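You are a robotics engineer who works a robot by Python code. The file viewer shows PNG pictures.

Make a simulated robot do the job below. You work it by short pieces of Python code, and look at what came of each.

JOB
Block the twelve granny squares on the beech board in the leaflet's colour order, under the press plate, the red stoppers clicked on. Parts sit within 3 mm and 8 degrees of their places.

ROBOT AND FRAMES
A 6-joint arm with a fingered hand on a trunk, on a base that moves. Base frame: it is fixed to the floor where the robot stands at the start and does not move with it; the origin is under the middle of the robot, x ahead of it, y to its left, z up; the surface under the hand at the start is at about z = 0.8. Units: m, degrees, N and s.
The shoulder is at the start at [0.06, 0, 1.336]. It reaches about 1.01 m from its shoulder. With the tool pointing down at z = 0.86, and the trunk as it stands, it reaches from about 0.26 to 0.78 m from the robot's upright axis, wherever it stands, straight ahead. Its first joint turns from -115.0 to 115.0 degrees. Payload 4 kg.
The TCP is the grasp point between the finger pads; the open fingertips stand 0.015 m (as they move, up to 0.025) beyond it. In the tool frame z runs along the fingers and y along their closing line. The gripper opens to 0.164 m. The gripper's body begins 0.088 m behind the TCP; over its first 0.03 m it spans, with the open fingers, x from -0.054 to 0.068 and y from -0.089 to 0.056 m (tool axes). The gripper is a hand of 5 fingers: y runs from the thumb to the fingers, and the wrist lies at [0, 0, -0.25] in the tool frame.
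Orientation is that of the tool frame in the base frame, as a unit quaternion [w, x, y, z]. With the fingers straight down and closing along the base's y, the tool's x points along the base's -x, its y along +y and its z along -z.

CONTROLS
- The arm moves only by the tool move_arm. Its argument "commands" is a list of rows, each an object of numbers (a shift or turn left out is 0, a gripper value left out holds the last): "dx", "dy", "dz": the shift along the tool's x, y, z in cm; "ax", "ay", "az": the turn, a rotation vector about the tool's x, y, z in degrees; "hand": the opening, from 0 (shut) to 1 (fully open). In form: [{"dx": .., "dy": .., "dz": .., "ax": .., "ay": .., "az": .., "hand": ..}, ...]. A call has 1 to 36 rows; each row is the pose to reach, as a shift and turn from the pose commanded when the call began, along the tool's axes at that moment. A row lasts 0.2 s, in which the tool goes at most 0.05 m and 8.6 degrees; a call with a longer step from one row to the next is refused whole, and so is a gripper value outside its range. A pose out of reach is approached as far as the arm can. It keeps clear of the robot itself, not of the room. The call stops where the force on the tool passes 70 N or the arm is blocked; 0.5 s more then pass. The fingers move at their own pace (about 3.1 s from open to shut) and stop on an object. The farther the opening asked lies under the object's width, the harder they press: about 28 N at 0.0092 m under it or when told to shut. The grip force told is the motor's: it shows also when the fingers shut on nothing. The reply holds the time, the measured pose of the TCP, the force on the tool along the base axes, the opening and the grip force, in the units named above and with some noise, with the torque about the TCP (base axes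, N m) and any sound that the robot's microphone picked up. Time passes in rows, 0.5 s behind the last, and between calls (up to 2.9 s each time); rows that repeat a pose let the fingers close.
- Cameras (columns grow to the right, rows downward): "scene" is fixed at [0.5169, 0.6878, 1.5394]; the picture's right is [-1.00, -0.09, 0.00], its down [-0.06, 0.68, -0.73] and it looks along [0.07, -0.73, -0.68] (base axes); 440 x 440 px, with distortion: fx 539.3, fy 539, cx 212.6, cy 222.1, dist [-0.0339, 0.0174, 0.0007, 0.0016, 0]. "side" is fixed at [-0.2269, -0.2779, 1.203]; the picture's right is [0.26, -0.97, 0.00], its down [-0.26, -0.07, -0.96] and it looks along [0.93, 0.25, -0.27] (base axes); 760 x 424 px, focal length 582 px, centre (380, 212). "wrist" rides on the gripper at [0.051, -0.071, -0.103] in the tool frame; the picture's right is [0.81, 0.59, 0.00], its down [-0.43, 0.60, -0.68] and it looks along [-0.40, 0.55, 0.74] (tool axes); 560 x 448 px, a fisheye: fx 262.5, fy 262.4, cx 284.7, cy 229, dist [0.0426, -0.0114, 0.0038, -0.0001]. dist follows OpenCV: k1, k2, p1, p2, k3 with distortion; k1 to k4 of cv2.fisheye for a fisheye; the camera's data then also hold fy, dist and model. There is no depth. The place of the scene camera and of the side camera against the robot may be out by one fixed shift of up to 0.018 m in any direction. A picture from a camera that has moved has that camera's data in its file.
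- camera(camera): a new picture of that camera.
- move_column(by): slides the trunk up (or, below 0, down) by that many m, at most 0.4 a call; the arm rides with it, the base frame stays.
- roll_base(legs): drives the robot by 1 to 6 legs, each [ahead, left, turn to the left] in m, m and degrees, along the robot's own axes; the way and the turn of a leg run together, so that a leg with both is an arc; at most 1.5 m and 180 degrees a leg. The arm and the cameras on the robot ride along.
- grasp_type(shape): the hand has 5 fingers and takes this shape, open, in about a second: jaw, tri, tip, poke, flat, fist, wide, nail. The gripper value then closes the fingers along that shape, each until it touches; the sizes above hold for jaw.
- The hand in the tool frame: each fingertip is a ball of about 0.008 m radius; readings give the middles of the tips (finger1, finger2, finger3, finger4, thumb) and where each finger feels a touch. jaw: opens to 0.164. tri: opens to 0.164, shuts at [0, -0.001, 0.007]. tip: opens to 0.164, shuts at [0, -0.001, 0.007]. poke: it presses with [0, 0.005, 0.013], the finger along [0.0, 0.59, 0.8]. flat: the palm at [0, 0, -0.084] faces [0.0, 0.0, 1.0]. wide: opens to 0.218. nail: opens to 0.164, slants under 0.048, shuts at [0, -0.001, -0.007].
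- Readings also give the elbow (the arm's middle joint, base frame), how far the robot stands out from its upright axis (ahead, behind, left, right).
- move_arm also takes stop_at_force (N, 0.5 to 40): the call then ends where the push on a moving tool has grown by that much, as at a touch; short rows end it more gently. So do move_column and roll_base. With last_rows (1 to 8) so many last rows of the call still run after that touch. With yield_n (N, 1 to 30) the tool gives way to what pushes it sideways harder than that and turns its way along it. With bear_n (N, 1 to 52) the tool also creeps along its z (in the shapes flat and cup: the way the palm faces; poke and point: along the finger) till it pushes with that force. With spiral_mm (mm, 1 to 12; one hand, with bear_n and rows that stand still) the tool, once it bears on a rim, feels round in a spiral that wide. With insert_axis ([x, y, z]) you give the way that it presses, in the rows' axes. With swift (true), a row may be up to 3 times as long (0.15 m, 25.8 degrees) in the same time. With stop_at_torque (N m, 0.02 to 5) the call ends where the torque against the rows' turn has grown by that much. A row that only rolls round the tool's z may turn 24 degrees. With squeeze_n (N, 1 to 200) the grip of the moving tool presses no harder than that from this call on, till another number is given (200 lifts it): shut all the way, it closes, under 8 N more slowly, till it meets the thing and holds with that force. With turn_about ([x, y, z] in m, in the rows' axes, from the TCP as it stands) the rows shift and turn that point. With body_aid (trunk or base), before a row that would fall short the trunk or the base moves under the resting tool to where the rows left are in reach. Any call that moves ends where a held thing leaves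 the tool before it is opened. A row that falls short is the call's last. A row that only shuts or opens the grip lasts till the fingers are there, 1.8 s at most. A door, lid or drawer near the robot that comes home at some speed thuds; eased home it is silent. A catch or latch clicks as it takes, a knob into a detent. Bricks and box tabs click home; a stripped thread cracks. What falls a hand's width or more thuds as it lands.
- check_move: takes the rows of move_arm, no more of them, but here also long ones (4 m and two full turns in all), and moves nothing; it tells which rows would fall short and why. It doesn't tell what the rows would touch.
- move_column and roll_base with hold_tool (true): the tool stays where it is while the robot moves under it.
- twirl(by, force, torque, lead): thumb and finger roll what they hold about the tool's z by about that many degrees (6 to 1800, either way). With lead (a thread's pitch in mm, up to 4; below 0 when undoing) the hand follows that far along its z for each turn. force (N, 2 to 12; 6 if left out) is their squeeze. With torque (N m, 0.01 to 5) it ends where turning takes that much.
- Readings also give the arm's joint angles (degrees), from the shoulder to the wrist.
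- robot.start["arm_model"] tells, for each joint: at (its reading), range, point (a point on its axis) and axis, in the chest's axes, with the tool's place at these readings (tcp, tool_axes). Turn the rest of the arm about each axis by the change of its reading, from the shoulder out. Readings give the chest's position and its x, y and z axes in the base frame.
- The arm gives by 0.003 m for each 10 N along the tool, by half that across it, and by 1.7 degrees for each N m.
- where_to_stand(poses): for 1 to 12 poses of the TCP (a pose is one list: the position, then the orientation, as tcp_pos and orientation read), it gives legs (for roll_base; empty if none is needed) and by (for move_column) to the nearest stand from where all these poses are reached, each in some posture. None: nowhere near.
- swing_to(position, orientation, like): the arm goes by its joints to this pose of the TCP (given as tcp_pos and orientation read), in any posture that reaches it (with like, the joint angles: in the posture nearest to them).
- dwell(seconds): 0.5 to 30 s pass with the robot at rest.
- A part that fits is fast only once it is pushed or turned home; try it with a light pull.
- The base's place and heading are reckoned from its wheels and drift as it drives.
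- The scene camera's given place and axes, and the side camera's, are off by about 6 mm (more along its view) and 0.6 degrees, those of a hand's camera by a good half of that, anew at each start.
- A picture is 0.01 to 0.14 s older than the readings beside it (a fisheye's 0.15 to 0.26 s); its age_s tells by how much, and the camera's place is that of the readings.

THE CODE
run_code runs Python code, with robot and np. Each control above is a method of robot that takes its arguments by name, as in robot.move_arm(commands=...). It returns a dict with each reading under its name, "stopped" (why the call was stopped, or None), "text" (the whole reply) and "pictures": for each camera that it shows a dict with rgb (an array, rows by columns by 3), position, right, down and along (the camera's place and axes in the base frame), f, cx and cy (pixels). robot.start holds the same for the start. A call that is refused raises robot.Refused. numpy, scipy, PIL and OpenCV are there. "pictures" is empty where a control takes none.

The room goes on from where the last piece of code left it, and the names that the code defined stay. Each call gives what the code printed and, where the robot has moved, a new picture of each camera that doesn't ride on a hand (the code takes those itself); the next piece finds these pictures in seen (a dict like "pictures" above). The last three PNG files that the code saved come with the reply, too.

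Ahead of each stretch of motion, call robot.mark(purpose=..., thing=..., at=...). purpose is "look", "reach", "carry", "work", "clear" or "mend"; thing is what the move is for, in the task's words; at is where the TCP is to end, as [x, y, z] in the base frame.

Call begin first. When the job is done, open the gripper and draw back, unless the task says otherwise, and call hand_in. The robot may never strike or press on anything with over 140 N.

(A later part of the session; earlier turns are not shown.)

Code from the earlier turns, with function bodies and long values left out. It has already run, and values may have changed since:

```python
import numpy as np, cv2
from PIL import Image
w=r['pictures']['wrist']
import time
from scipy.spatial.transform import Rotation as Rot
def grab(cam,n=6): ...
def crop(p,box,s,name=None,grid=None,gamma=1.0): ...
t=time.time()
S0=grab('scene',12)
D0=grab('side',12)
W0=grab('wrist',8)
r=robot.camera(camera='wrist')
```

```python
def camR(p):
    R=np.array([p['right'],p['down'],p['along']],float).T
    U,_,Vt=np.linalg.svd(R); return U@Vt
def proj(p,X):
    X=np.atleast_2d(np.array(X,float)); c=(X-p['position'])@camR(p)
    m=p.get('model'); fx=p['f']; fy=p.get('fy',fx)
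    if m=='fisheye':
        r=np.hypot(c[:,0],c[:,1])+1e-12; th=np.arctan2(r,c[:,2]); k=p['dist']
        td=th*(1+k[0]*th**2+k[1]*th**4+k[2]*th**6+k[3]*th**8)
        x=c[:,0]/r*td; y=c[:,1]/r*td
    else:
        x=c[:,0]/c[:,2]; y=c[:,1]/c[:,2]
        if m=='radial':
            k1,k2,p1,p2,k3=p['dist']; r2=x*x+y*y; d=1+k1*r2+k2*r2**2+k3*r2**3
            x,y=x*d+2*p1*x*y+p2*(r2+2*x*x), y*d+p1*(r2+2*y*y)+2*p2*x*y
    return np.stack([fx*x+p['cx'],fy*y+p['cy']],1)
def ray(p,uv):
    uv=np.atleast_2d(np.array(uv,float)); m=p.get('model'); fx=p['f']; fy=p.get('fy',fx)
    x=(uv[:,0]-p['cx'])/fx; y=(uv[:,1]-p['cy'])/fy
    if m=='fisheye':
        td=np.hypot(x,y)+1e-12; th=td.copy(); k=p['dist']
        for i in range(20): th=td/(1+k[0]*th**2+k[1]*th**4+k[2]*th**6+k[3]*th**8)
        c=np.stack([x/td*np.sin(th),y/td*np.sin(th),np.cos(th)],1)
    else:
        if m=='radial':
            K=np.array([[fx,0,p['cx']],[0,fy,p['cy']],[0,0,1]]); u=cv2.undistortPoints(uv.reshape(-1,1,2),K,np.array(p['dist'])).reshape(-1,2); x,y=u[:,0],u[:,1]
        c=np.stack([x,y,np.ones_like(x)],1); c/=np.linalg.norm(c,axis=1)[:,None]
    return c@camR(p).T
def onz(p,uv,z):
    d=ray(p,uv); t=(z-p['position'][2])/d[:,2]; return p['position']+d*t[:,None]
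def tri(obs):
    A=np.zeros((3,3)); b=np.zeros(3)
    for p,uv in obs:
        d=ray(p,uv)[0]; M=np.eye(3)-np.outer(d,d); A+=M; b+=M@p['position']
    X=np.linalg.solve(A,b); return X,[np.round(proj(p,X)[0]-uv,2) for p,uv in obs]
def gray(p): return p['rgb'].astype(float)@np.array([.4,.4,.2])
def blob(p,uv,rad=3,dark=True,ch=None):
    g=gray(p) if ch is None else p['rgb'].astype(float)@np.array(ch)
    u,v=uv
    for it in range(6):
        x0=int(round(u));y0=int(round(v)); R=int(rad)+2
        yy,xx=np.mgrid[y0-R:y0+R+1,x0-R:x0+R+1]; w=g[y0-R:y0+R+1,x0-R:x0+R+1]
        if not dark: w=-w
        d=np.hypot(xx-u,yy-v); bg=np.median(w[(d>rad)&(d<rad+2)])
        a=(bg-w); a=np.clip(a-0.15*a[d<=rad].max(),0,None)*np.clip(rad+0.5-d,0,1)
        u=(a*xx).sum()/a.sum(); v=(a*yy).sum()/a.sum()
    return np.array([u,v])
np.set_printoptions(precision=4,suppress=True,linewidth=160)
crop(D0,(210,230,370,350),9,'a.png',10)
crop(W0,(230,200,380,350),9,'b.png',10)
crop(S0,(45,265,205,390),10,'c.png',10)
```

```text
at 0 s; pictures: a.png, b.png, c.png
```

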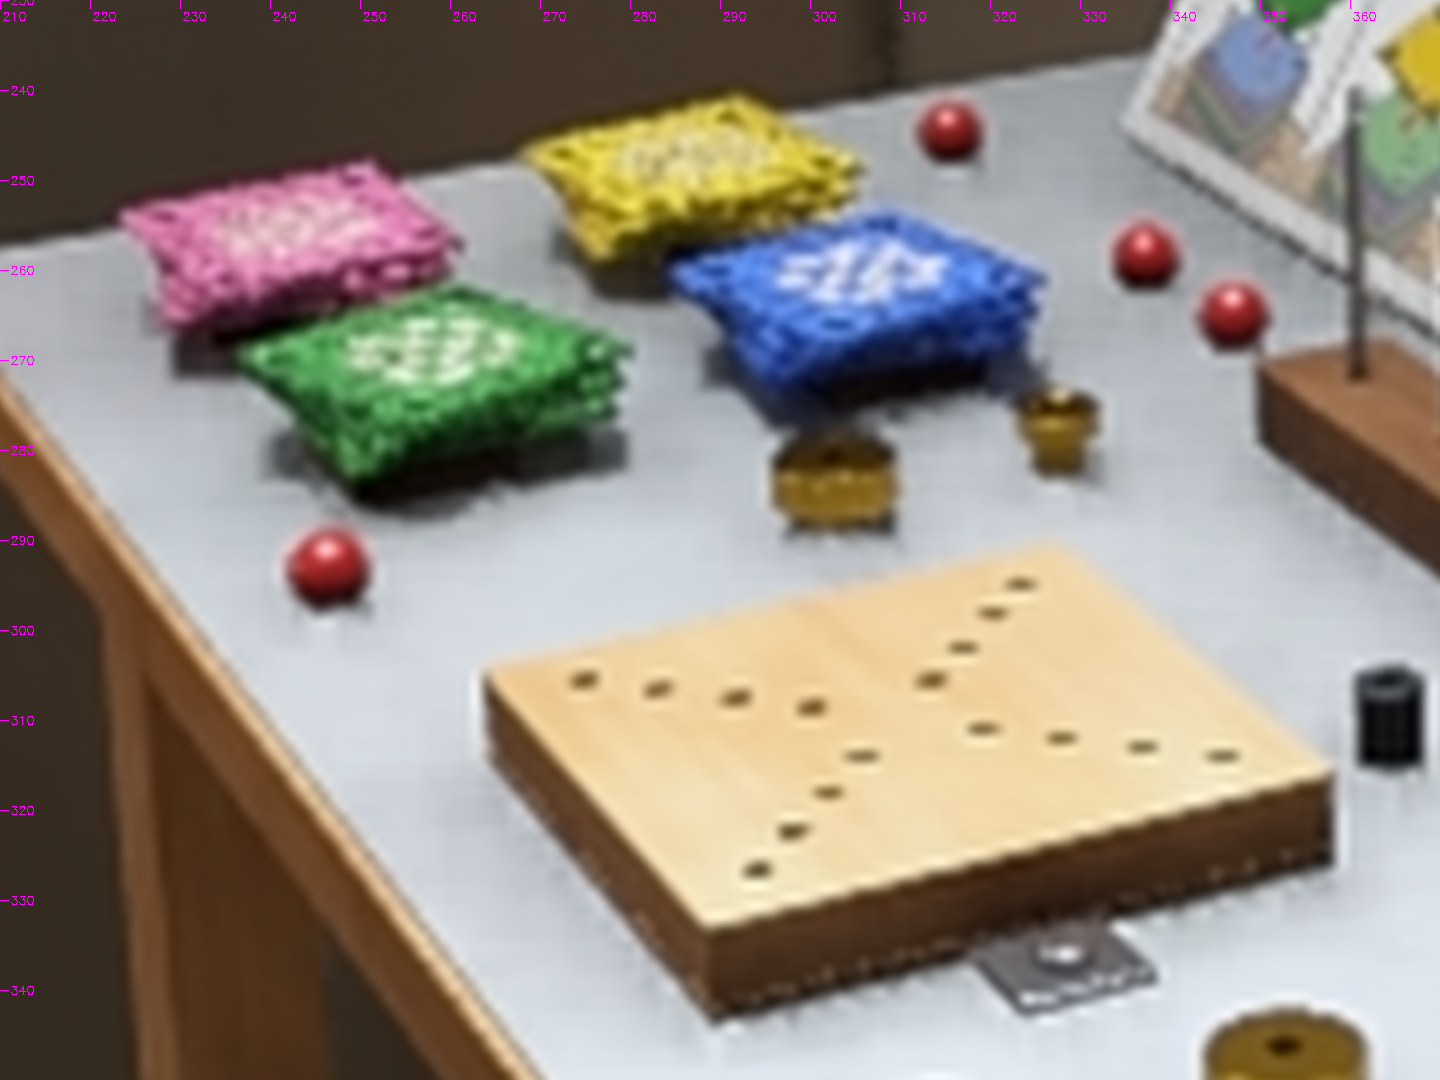

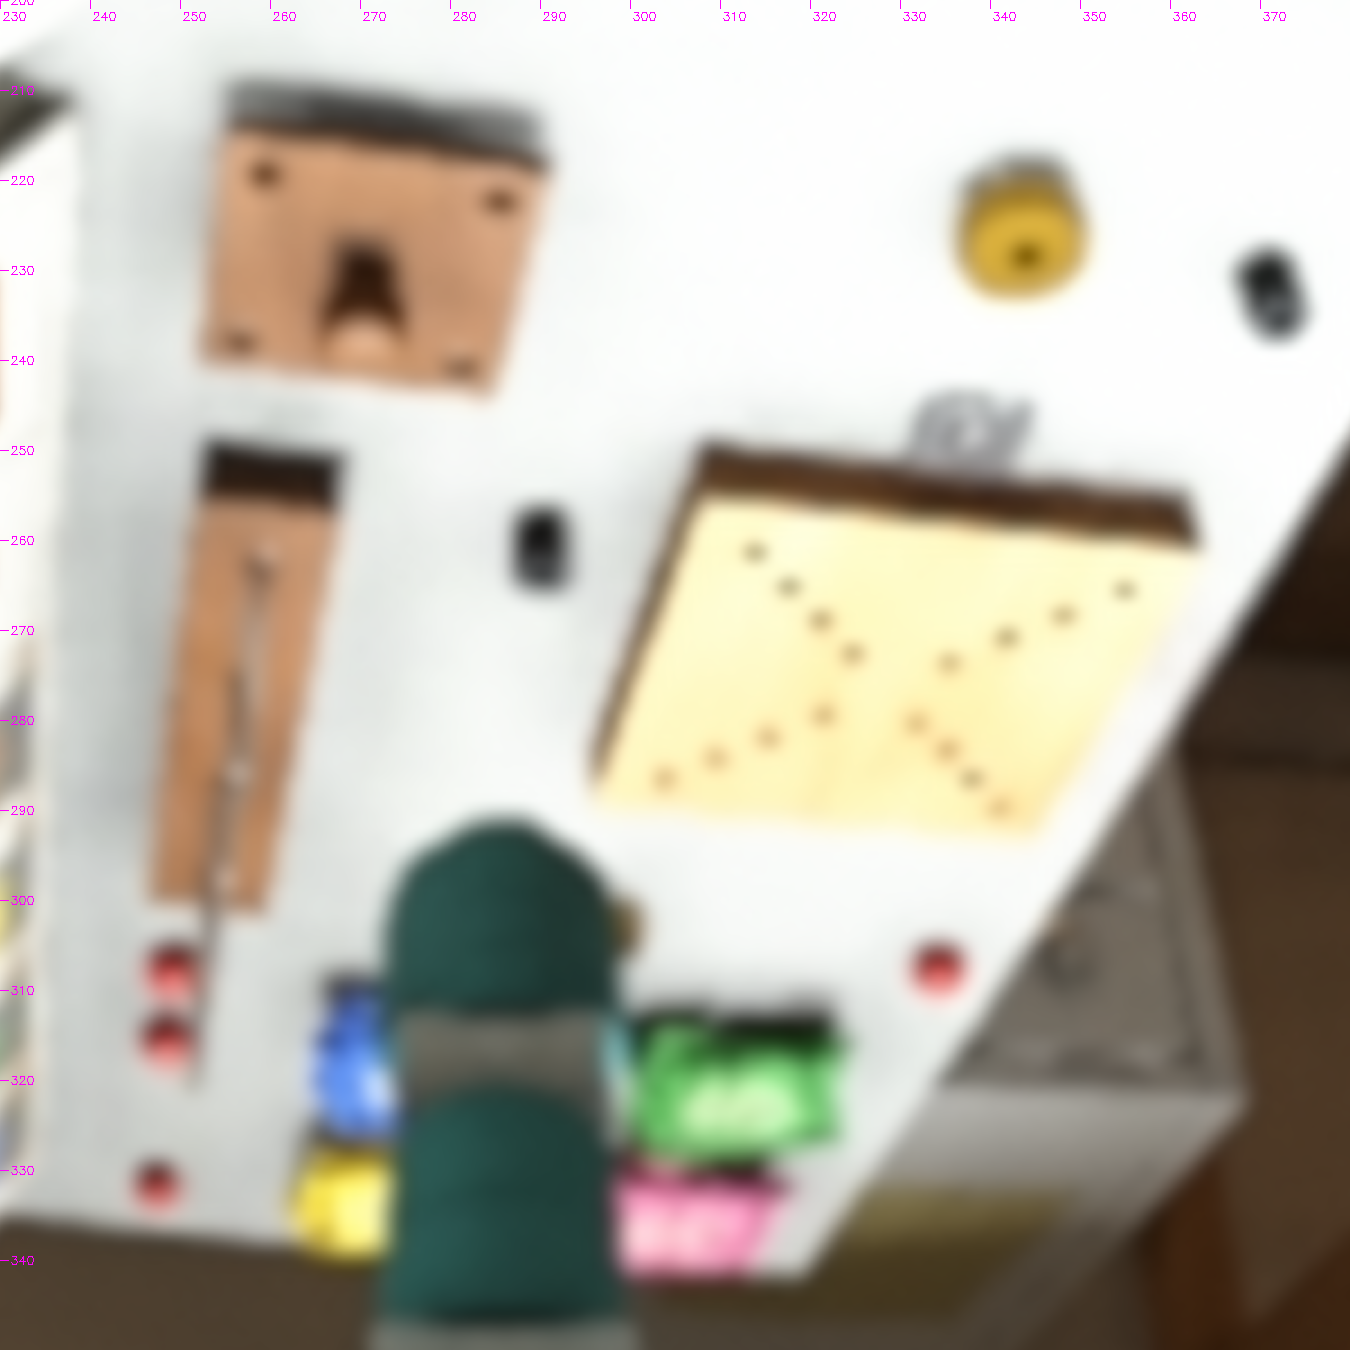

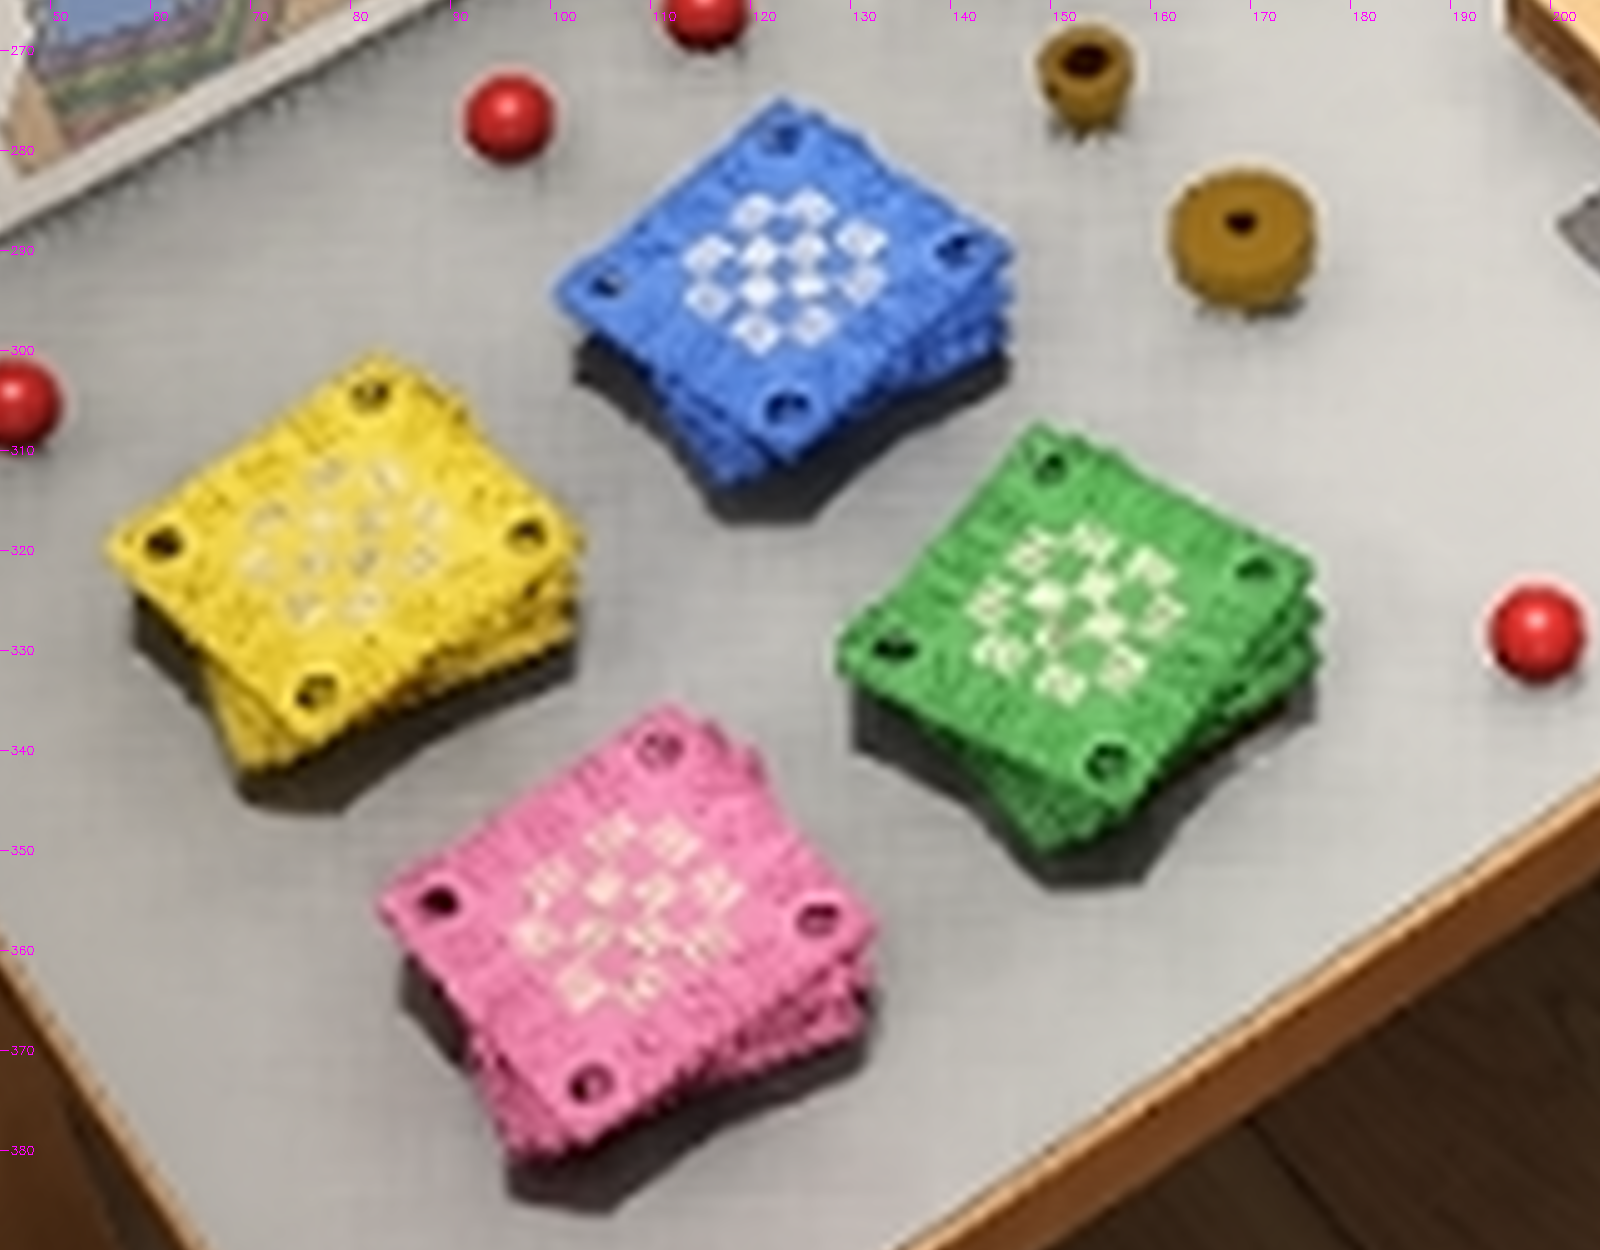

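```python
def c2p(pts,x0,y0,s): return np.array(pts,float)/s+[x0,y0]
arms=['+x','+y','-x','-y']  # outer..inner
hs={'-y':[(1261,372),(1258,405),(1256,437),(1252,471)],'+x':[(1056,493),(1102,497),(1149,501),(1197,505)],'-x':[(1442,524),(1394,521),(1348,517),(1301,513)],'+y':[(1233,657),(1237,620),(1241,583),(1244,547)]}
hd={'+x':[(1020,583),(991,613),(962,647),(931,680)],'+y':[(584,680),(657,688),(735,698),(811,707)],'-y':[(1222,755),(1142,747),(1061,738),(983,728)],'-x':[(757,869),(792,831),(828,792),(861,755)]}
hw={'-y':[(755,551),(789,586),(822,620),(853,653)],'-x':[(1125,590),(1063,615),(1007,637),(949,662)],'+x':[(665,778),(716,758),(768,737),(824,714)],'+y':[(1000,806),(972,778),(947,749),(917,722)]}
OBS0={}
for a in arms:
    for i in range(4):
        s=blob(S0,c2p(hs[a][i],30,180,6),2.5); d=blob(D0,c2p(hd[a][i],210,230,9),2.2); w=blob(W0,c2p(hw[a][i],230,200,9),2.0,ch=[0,1,0])
        OBS0[(a,i)]=dict(S=s,D=d,W=w)
        X,e=tri([(S0,s),(D0,d)]); X2,e2=tri([(S0,s),(D0,d),(W0,w)])
        print(a,i,X,e,X2,e2)
# squares
sq={'B':[(607,286),(787,406),(958,248),(783,138)],'Y':[(163,543),(316,692),(527,534),(371,394)],'G':[(894,648),(1107,763),(1255,569),(1050,466)],'P':[(438,902),(590,1085),(818,918),(660,748)]}
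for k,v in sq.items():
    P=onz(S0,c2p(v,45,265,10),0.825); print(k,P.mean(0),np.linalg.norm(P-np.roll(P,1,0),axis=1),np.degrees(np.arctan2(*(P[0]-P[2])[[1,0]])),np.degrees(np.arctan2(*(P[1]-P[3])[[1,0]])))
balls=[((1013,890),(328,568),(938,967)),((513,514),(1233,315),(171,970)),((396,581),(1145,256),(166,1040)),((98,753),(950,130),(157,1185))]
for s,d,w in balls:
    print(tri([(S0,c2p(s,30,180,6)),(D0,c2p(d,210,230,9))]))
pins=[((709,400),(186,970),(695,258),(184,778)),((814,345),(250,1014),(803,203),(248,818)),((917,287),(319,1061),(909,146),(318,858)),((1013,237),(393,1112),(1011,92),(394,903))]
for sb,db,st,dt in pins:
    print(tri([(S0,c2p(sb,30,180,6)),(D0,c2p(db,330,110,6))]),tri([(S0,c2p(st,30,180,6)),(D0,c2p(dt,330,110,6))]))
crop(S0,(130,185,260,270),12,'a.png',10)
crop(D0,(345,230,455,345),12,'b.png',10)
crop(S0,(255,0,375,115),10,'c.png',10)
```

```text
+x 0 [0.59   0.0328 0.8208] [array([0.09, 0.18]), array([ 0.17, -0.16])] [0.5887 0.0319 0.8194] [array([0.89, 0.41]), array([0.41, 1.03]), array([-0.67,  1.24])]
+x 1 [0.576  0.0328 0.8211] [array([0.07, 0.14]), array([ 0.13, -0.12])] [0.5746 0.0318 0.8196] [array([0.86, 0.36]), array([0.46, 1.17]), array([-0.63,  1.32])]
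+x 2 [0.5617 0.033  0.8208] [array([0.08, 0.15]), array([ 0.14, -0.13])] [0.5605 0.0321 0.8193] [array([0.75, 0.32]), array([0.5 , 1.06]), array([-0.52,  1.2 ])]
+x 3 [0.5477 0.0334 0.8209] [array([0.09, 0.17]), array([ 0.17, -0.15])] [0.5463 0.0323 0.8194] [array([0.89, 0.34]), array([0.52, 1.17]), array([-0.63,  1.32])]
+y 0 [0.533  0.0913 0.8206] [array([0.12, 0.2 ]), array([ 0.2 , -0.17])] [0.5312 0.0905 0.8196] [array([1.16, 0.32]), array([0.22, 0.99]), array([-0.87,  1.1 ])]
+y 1 [0.5326 0.0775 0.8208] [array([0.14, 0.23]), array([ 0.23, -0.2 ])] [0.5312 0.0764 0.8193] [array([0.99, 0.37]), array([0.54, 1.16]), array([-0.64,  1.27])]
+y 2 [0.5326 0.0631 0.8207] [array([0.08, 0.14]), array([ 0.14, -0.12])] [0.5308 0.062  0.8193] [array([1.09, 0.29]), array([0.35, 1.27]), array([-0.83,  1.34])]
+y 3 [0.5324 0.0492 0.8208] [array([0.1 , 0.18]), array([ 0.18, -0.16])] [0.5309 0.0482 0.8195] [array([0.96, 0.31]), array([0.42, 1.1 ]), array([-0.7 ,  1.22])]
-x 0 [0.4743 0.0345 0.8208] [array([0.12, 0.21]), array([ 0.23, -0.2 ])] [0.4722 0.0332 0.8196] [array([1.22, 0.24]), array([0.5 , 1.31]), array([-0.95,  1.44])]
-x 1 [0.4884 0.0343 0.8208] [array([0.16, 0.27]), array([ 0.3 , -0.26])] [0.4867 0.0331 0.8194] [array([1.11, 0.34]), array([0.64, 1.21]), array([-0.78,  1.4 ])]
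-x 2 [0.5025 0.0341 0.8208] [array([0.07, 0.13]), array([ 0.14, -0.12])] [0.5006 0.0328 0.8194] [array([1.11, 0.23]), array([0.46, 1.41]), array([-0.87,  1.49])]
-x 3 [0.5164 0.0338 0.821 ] [array([0.09, 0.16]), array([ 0.16, -0.14])] [0.5147 0.0327 0.8196] [array([1.03, 0.28]), array([0.44, 1.24]), array([-0.8 ,  1.36])]
-y 0 [ 0.5314 -0.0243  0.8212] [array([0.07, 0.14]), array([ 0.15, -0.14])] [ 0.5297 -0.0256  0.8196] [array([1.01, 0.31]), array([0.61, 1.41]), array([-0.84,  1.67])]
-y 1 [ 0.5318 -0.0101  0.8208] [array([0.05, 0.09]), array([ 0.09, -0.08])] [ 0.53   -0.0113  0.8193] [array([1.01, 0.26]), array([0.48, 1.43]), array([-0.86,  1.6 ])]
-y 2 [0.5316 0.0039 0.8211] [array([0.12, 0.23]), array([ 0.23, -0.22])] [0.53   0.0026 0.8195] [array([0.99, 0.39]), array([0.7 , 1.29]), array([-0.7 ,  1.55])]
-y 3 [0.5319 0.0181 0.8208] [array([0.08, 0.14]), array([ 0.15, -0.13])] [0.5303 0.0169 0.8193] [array([0.93, 0.3 ]), array([0.53, 1.27]), array([-0.7 ,  1.42])]
B [0.723  0.1172 0.825 ] [0.0421 0.0423 0.0423 0.0412] 13.495902704339096 102.81464532695806
Y [0.7824 0.18   0.825 ] [0.042  0.042  0.0424 0.0419] 7.295498307617832 96.90989002211988
G [0.661  0.1823 0.825 ] [0.0424 0.0418 0.0429 0.0406] 20.64520065737764 108.72298149506872
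P [0.7202 0.2445 0.825 ] [0.0415 0.0423 0.0424 0.042 ] 2.808366648271724 93.03501578750134
(array([0.588 , 0.169 , 0.8094]), [array([0.08, 0.13]), array([ 0.12, -0.1 ])])
(array([0.7546, 0.0465, 0.8101]), [array([0.02, 0.04]), array([ 0.03, -0.03])])
(array([0.7835, 0.076 , 0.81  ]), [array([-0.02, -0.04]), array([-0.03,  0.03])])
(array([0.8522, 0.1471, 0.8099]), [array([-0.03, -0.06]), array([-0.04,  0.04])])
(array([0.7013, 0.0032, 0.821 ]), [array([-0.06, -0.14]), array([-0.11,  0.12])]) (array([0.7005, 0.003 , 0.8812]), [array([-0.05, -0.12]), array([-0.08,  0.1 ])])
(array([ 0.6729, -0.0243,  0.8208]), [array([-0.12, -0.28]), array([-0.23,  0.25])]) (array([ 0.6725, -0.0244,  0.8807]), [array([-0.02, -0.06]), array([-0.04,  0.05])])
(array([ 0.6438, -0.0525,  0.8215]), [array([-0.06, -0.15]), array([-0.12,  0.14])]) (array([ 0.6438, -0.0523,  0.8814]), [array([0.01, 0.03]), array([ 0.02, -0.02])])
(array([ 0.616 , -0.0799,  0.8208]), [array([-0.13, -0.31]), array([-0.28,  0.3 ])]) (array([ 0.6153, -0.0805,  0.8814]), [array([0.04, 0.11]), array([ 0.09, -0.11])])
at 0 s; pictures: a.png, b.png, c.png
```

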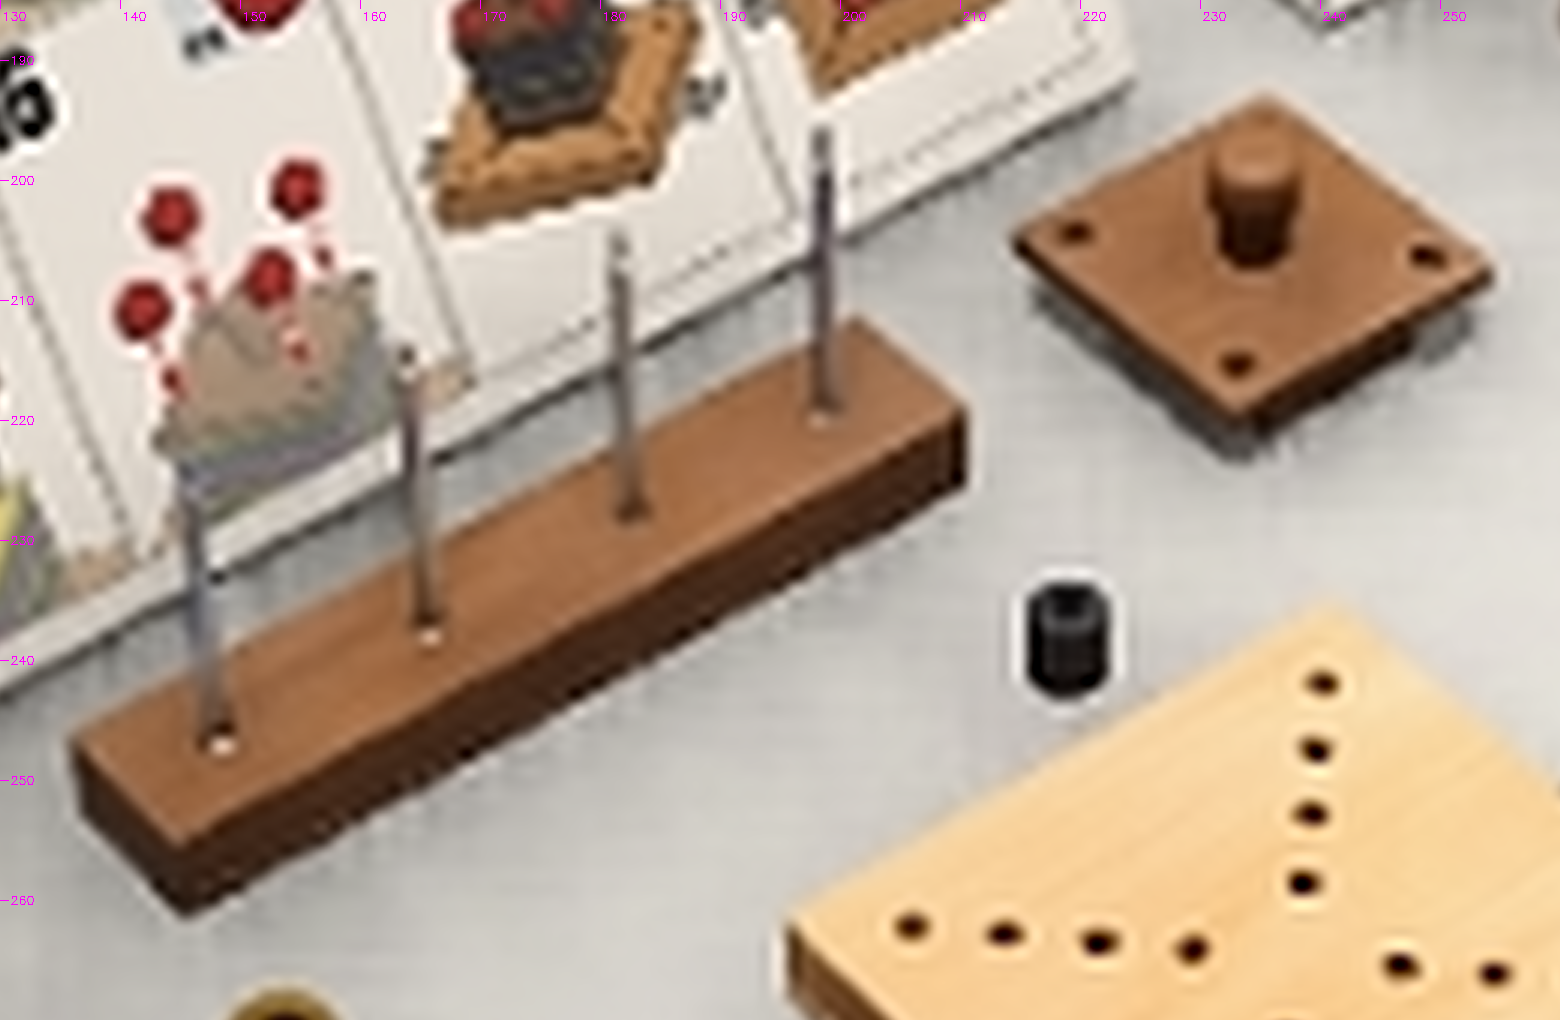

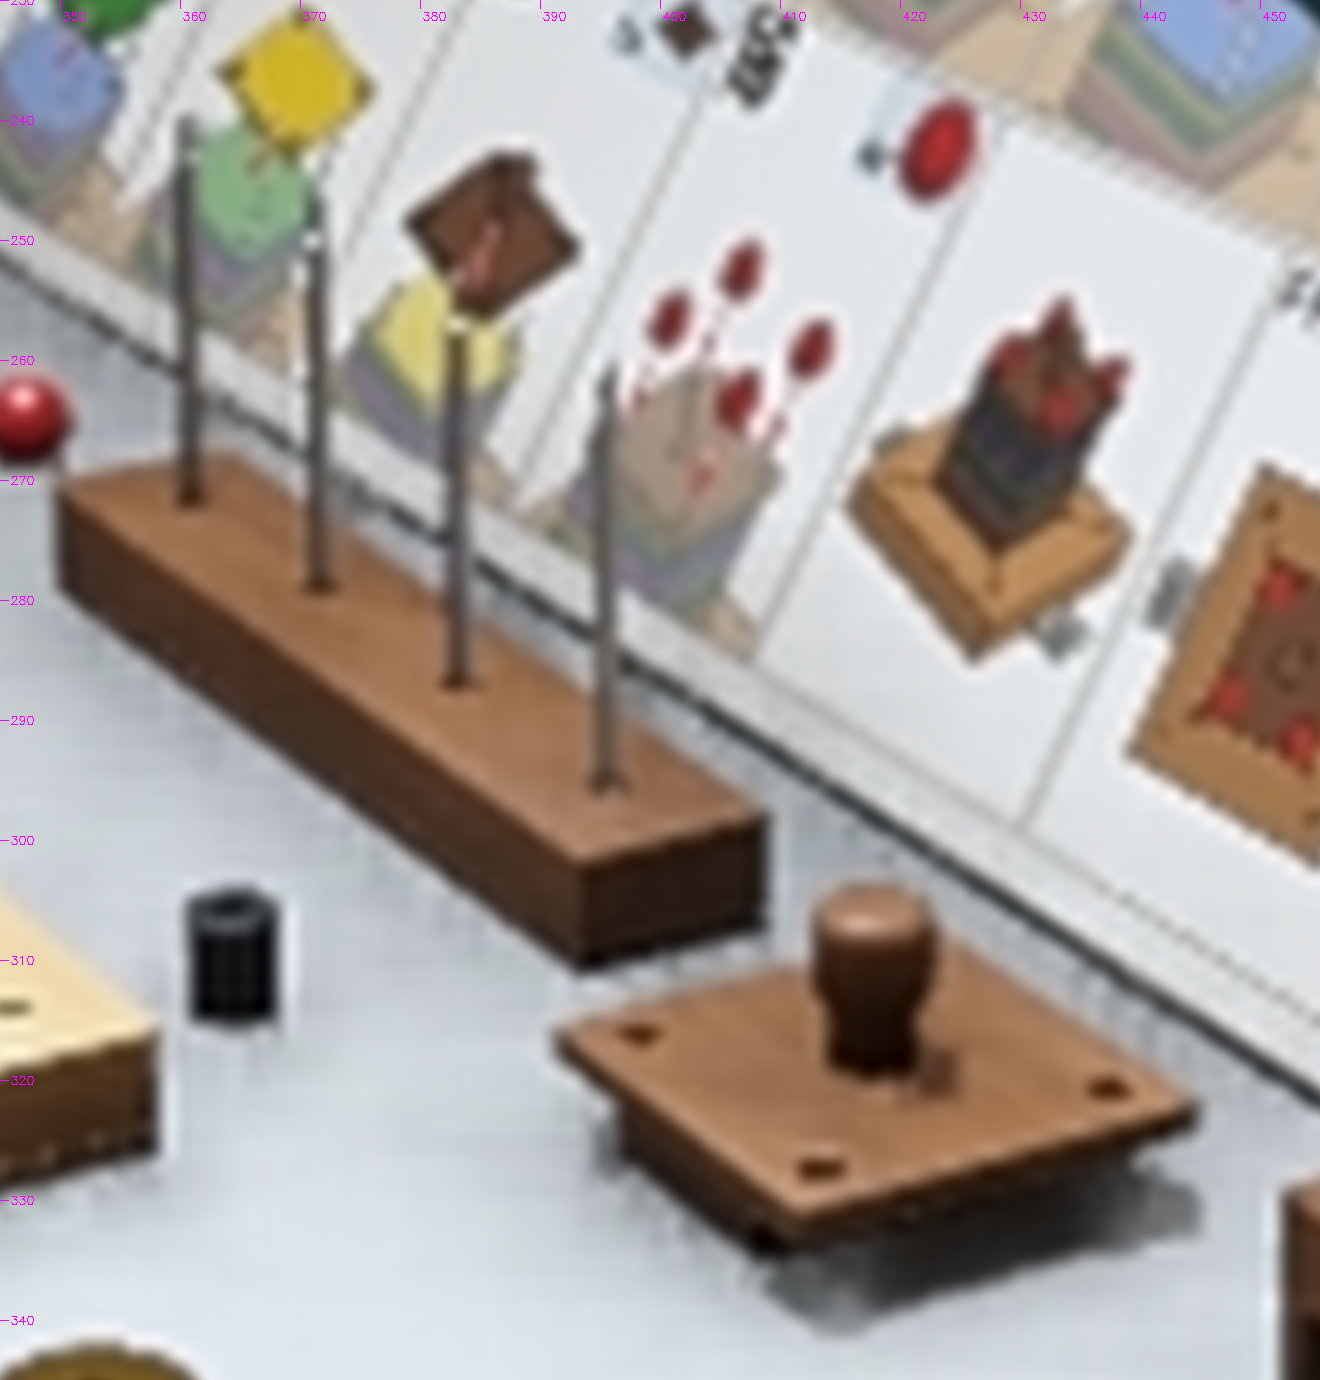

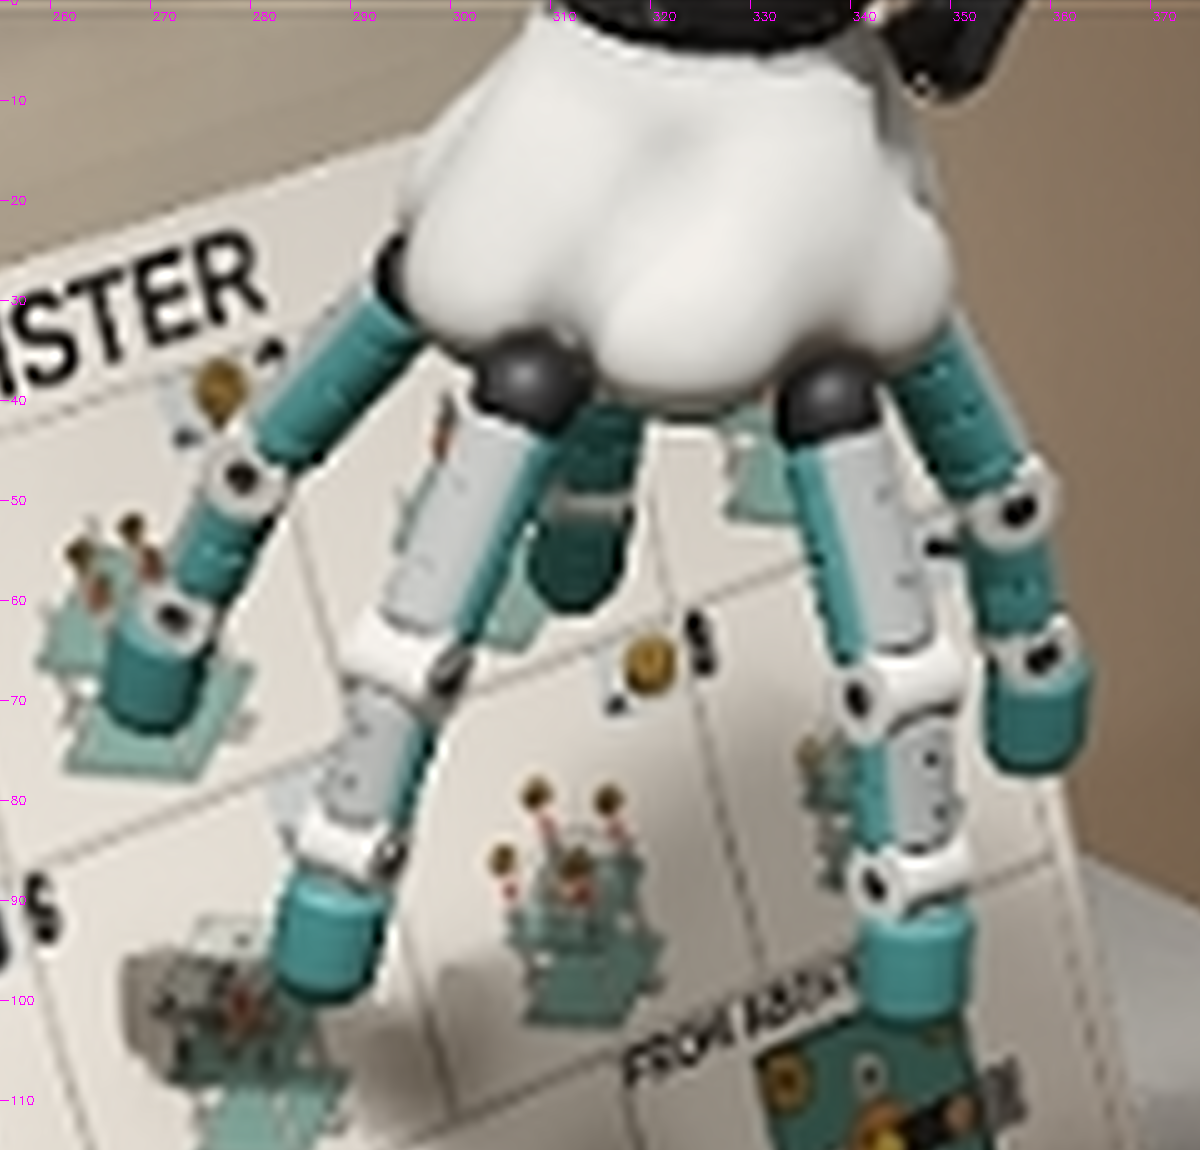

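```python
A=np.radians(44.4); U=np.array([np.cos(A),np.sin(A),0]); N=np.array([np.sin(A),-np.cos(A),0])
def un(X): X=np.atleast_2d(X); return np.c_[X@U,X@N,X[:,2]]
# leaflet corners
for s,d in [((1068,63),(1274,183)),((1347,912),(770,1272)),((265,1497),(28,803))]:
    X,e=tri([(S0,c2p(s,0,40,6)),(D0,c2p(d,330,110,6))]); print('leaflet',X,un(X),e)
print('edge',un(onz(S0,c2p([(265,1268),(1320,555),(0,880)],0,0,3),0.802)))
for s,d in [((1076,233),None),((1238,364),(639,1033)),((1428,256),(820,1168))]:
    if d: X,e=tri([(S0,c2p(s,130,185,12)),(D0,c2p(d,345,230,12))]); print('plate hole',X,e)
print(onz(S0,c2p([(1076,233),(1238,364),(1428,256)],130,185,12),0.82))
print('knob',tri([(S0,c2p((1254,155),130,185,12)),(D0,c2p((873,905),345,230,12))]))
print('board corner top/bot',tri([(S0,c2p((1227,707),30,180,6)),(D0,c2p((484,673),210,230,9))]),tri([(S0,c2p((1227,745),30,180,6)),(D0,c2p((487,760),210,230,9))]))
print('green',tri([(S0,c2p((1075,615),45,265,10)),(D0,c2p((437,347),210,230,9))]))
print('blue',tri([(S0,c2p((785,270),45,265,10)),(D0,c2p((860,270),210,230,9))]))
def Rq(q): return Rot.from_quat([q[1],q[2],q[3],q[0]]).as_matrix()
def qR(R): q=Rot.from_matrix(R).as_quat(); return [float(q[3]),float(q[0]),float(q[1]),float(q[2])]
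def Rdown(psi): return Rot.from_euler('z',psi,degrees=True).as_matrix()@np.diag([-1.,1,-1])
for psi in (44.4,-135.6):
    poses=[[*p,*qR(Rdown(psi))] for p in [(0.532,0.033,0.83),(0.532,0.033,0.97),(0.852,0.147,0.815),(0.852,0.147,0.95),(0.72,0.245,0.83),(0.535,-0.135,0.85),(0.70,0.0,0.95)]]
    print(robot.where_to_stand(poses=poses))
# fingertips in fixed cameras
R=Rq(robot.start['orientation']); T=np.array(robot.start['tcp_pos'])+np.array(robot.start['fingertips'])@R.T
o=crop(S0,(255,0,375,115),8)
for u in proj(S0,T): cv2.circle(o,tuple(((u-[255,0])*8).astype(int).tolist()),4,(255,0,0),-1)
Image.fromarray(o).save('a.png')
o=crop(D0,(440,60,660,260),6)
for u in proj(D0,T): cv2.circle(o,tuple(((u-[440,60])*6).astype(int).tolist()),4,(255,0,0),-1)
Image.fromarray(o).save('b.png')
```

```text
leaflet [ 0.6761 -0.29    1.0697] [[0.2801 0.6802 1.0697]] [array([-0.05, -0.51]), array([-0.32,  0.58])]
leaflet [ 0.574  -0.1863  0.8066] [[0.2797 0.5347 0.8066]] [array([-0.28, -0.72]), array([-0.71,  0.83])]
leaflet [0.8684 0.1113 0.8084] [[0.6983 0.5281 0.8084]] [array([-0.19, -0.45]), array([-0.28,  0.3 ])]
edge [[ 0.7599  0.2657  0.802 ]
 [-0.1007  0.2613  0.802 ]
 [ 0.7621  0.5739  0.802 ]]
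plate hole [ 0.5498 -0.1003  0.8183] [array([-0.02, -0.05]), array([-0.05,  0.05])]
plate hole [ 0.5196 -0.1296  0.8185] [array([0.02, 0.04]), array([ 0.04, -0.04])]
[[ 0.5789 -0.1283  0.82  ]
 [ 0.5496 -0.0983  0.82  ]
 [ 0.5197 -0.128   0.82  ]]
knob (array([ 0.5496, -0.1295,  0.839 ]), [array([-0.05, -0.13]), array([-0.12,  0.14])])
board corner top/bot (array([0.5332, 0.1096, 0.8201]), [array([0.34, 0.55]), array([ 0.56, -0.45])]) (array([0.5328, 0.11  , 0.8037]), [array([0.28, 0.45]), array([ 0.47, -0.37])])
green (array([0.6614, 0.1825, 0.8241]), [array([-0.06, -0.11]), array([-0.09,  0.07])])
blue (array([0.7229, 0.1171, 0.8246]), [array([-0.04, -0.08]), array([-0.06,  0.06])])
{'stopped': None, 'text': 'legs: [[0.225, 0.15, 0.0]]\nby: 0.0', 'legs': [[0.225, 0.15, 0.0]], 'by': 0.0, 'pictures': {}}
{'stopped': None, 'text': 'legs: [[0.225, 0.15, 0.0]]\nby: 0.0', 'legs': [[0.225, 0.15, 0.0]], 'by': 0.0, 'pictures': {}}
at 0 s; pictures: scene, side, a.png, b.png
```

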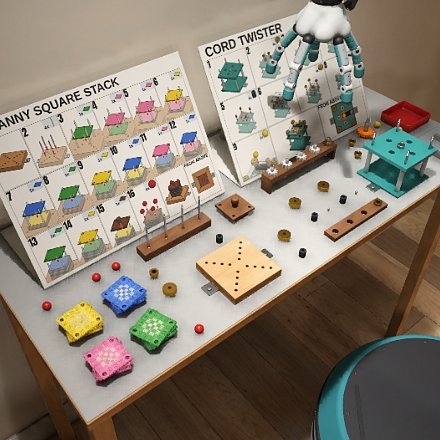

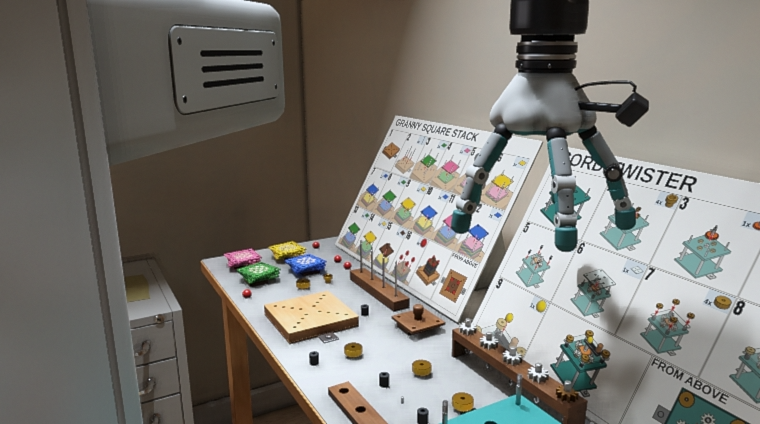

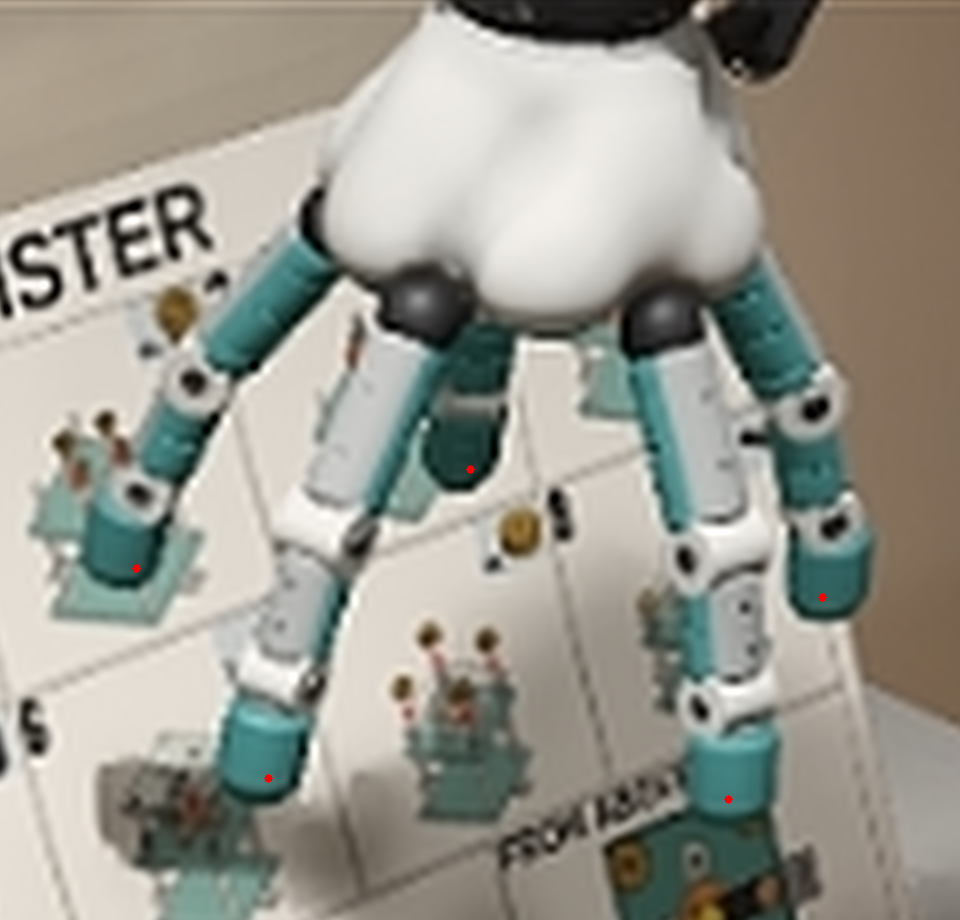

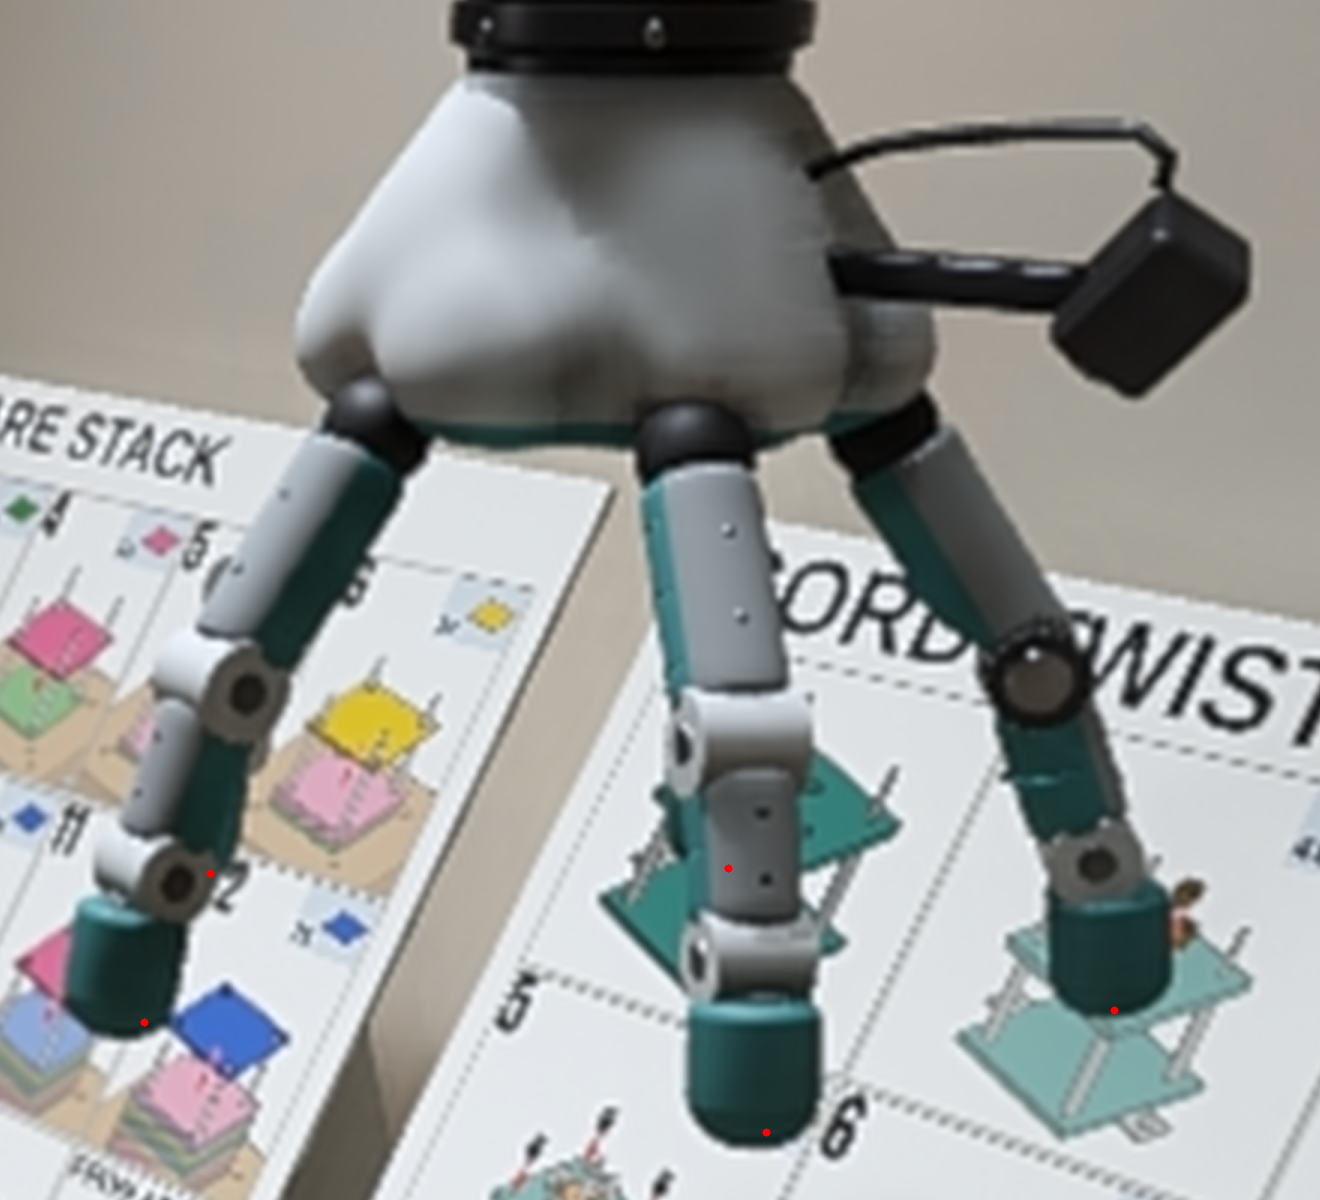

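```python
robot.mark(purpose='reach',thing='first pin in the rack',at=[0.575,-0.122,1.028])
r=robot.roll_base(legs=[[0.17,0.166,0]])
print(r['text'])
W1=grab('wrist',6)
print({a:b for a,b in W1.items() if a!='rgb'})
crop(W1,(0,0,560,448),2.5,'a.png',40)
```

```text
time: 2.2
tcp_pos: [0.5774, -0.1229, 1.0281]
orientation: [-0.002, 0.0, 1.0, 0.0]
force: [-0.8, 0.3, 0.2]
torque: [0.0, 0.02, 0.0]
width: 0.1638
finger_force: 0.1
shape: jaw
fingertips: [[0.0849, -0.0281, 0.0068], [0.0527, 0.0732, 0.0066], [-0.0533, 0.0728, 0.0072], [-0.0853, -0.028, 0.0074], [0.0007, -0.09, 0.007]]
joint angles: [39.9, 31.9, 0.0, 119.2, -0.1, 29.0, -129.9]
elbow: [0.3992, 0.0245, 1.6166]
trunk travel left (down, up): [-0.864, 0.126]
robot x, y, heading: [0.17, 0.164, 0.0]
stands out: [0.502, 0.331, 0.32, 0.387]
chest position: [0.1742, 0.1651, 1.3361]
chest axes: [[1.0, 0.0005, -0.0014], [-0.0005, 1.0, 0.0001], [0.0014, -0.0001, 1.0]]
{'position': array([ 0.5259, -0.1927,  1.1332]), 'right': array([-0.8097,  0.5867,  0.0017]), 'down': array([0.4332, 0.5959, 0.6763]), 'along': array([ 0.3958,  0.5484, -0.7367]), 'f': 262.5, 'cx': 284.7, 'cy': 229.0, 'fy': 262.4, 'dist': array([ 0.0426, -0.0114,  0.0038, -0.0001]), 'model': 'fisheye', 'age_s': 0.195, 'std': np.float64(2.2411304131849485)}
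at 2 s; pictures: scene, side, a.png
```

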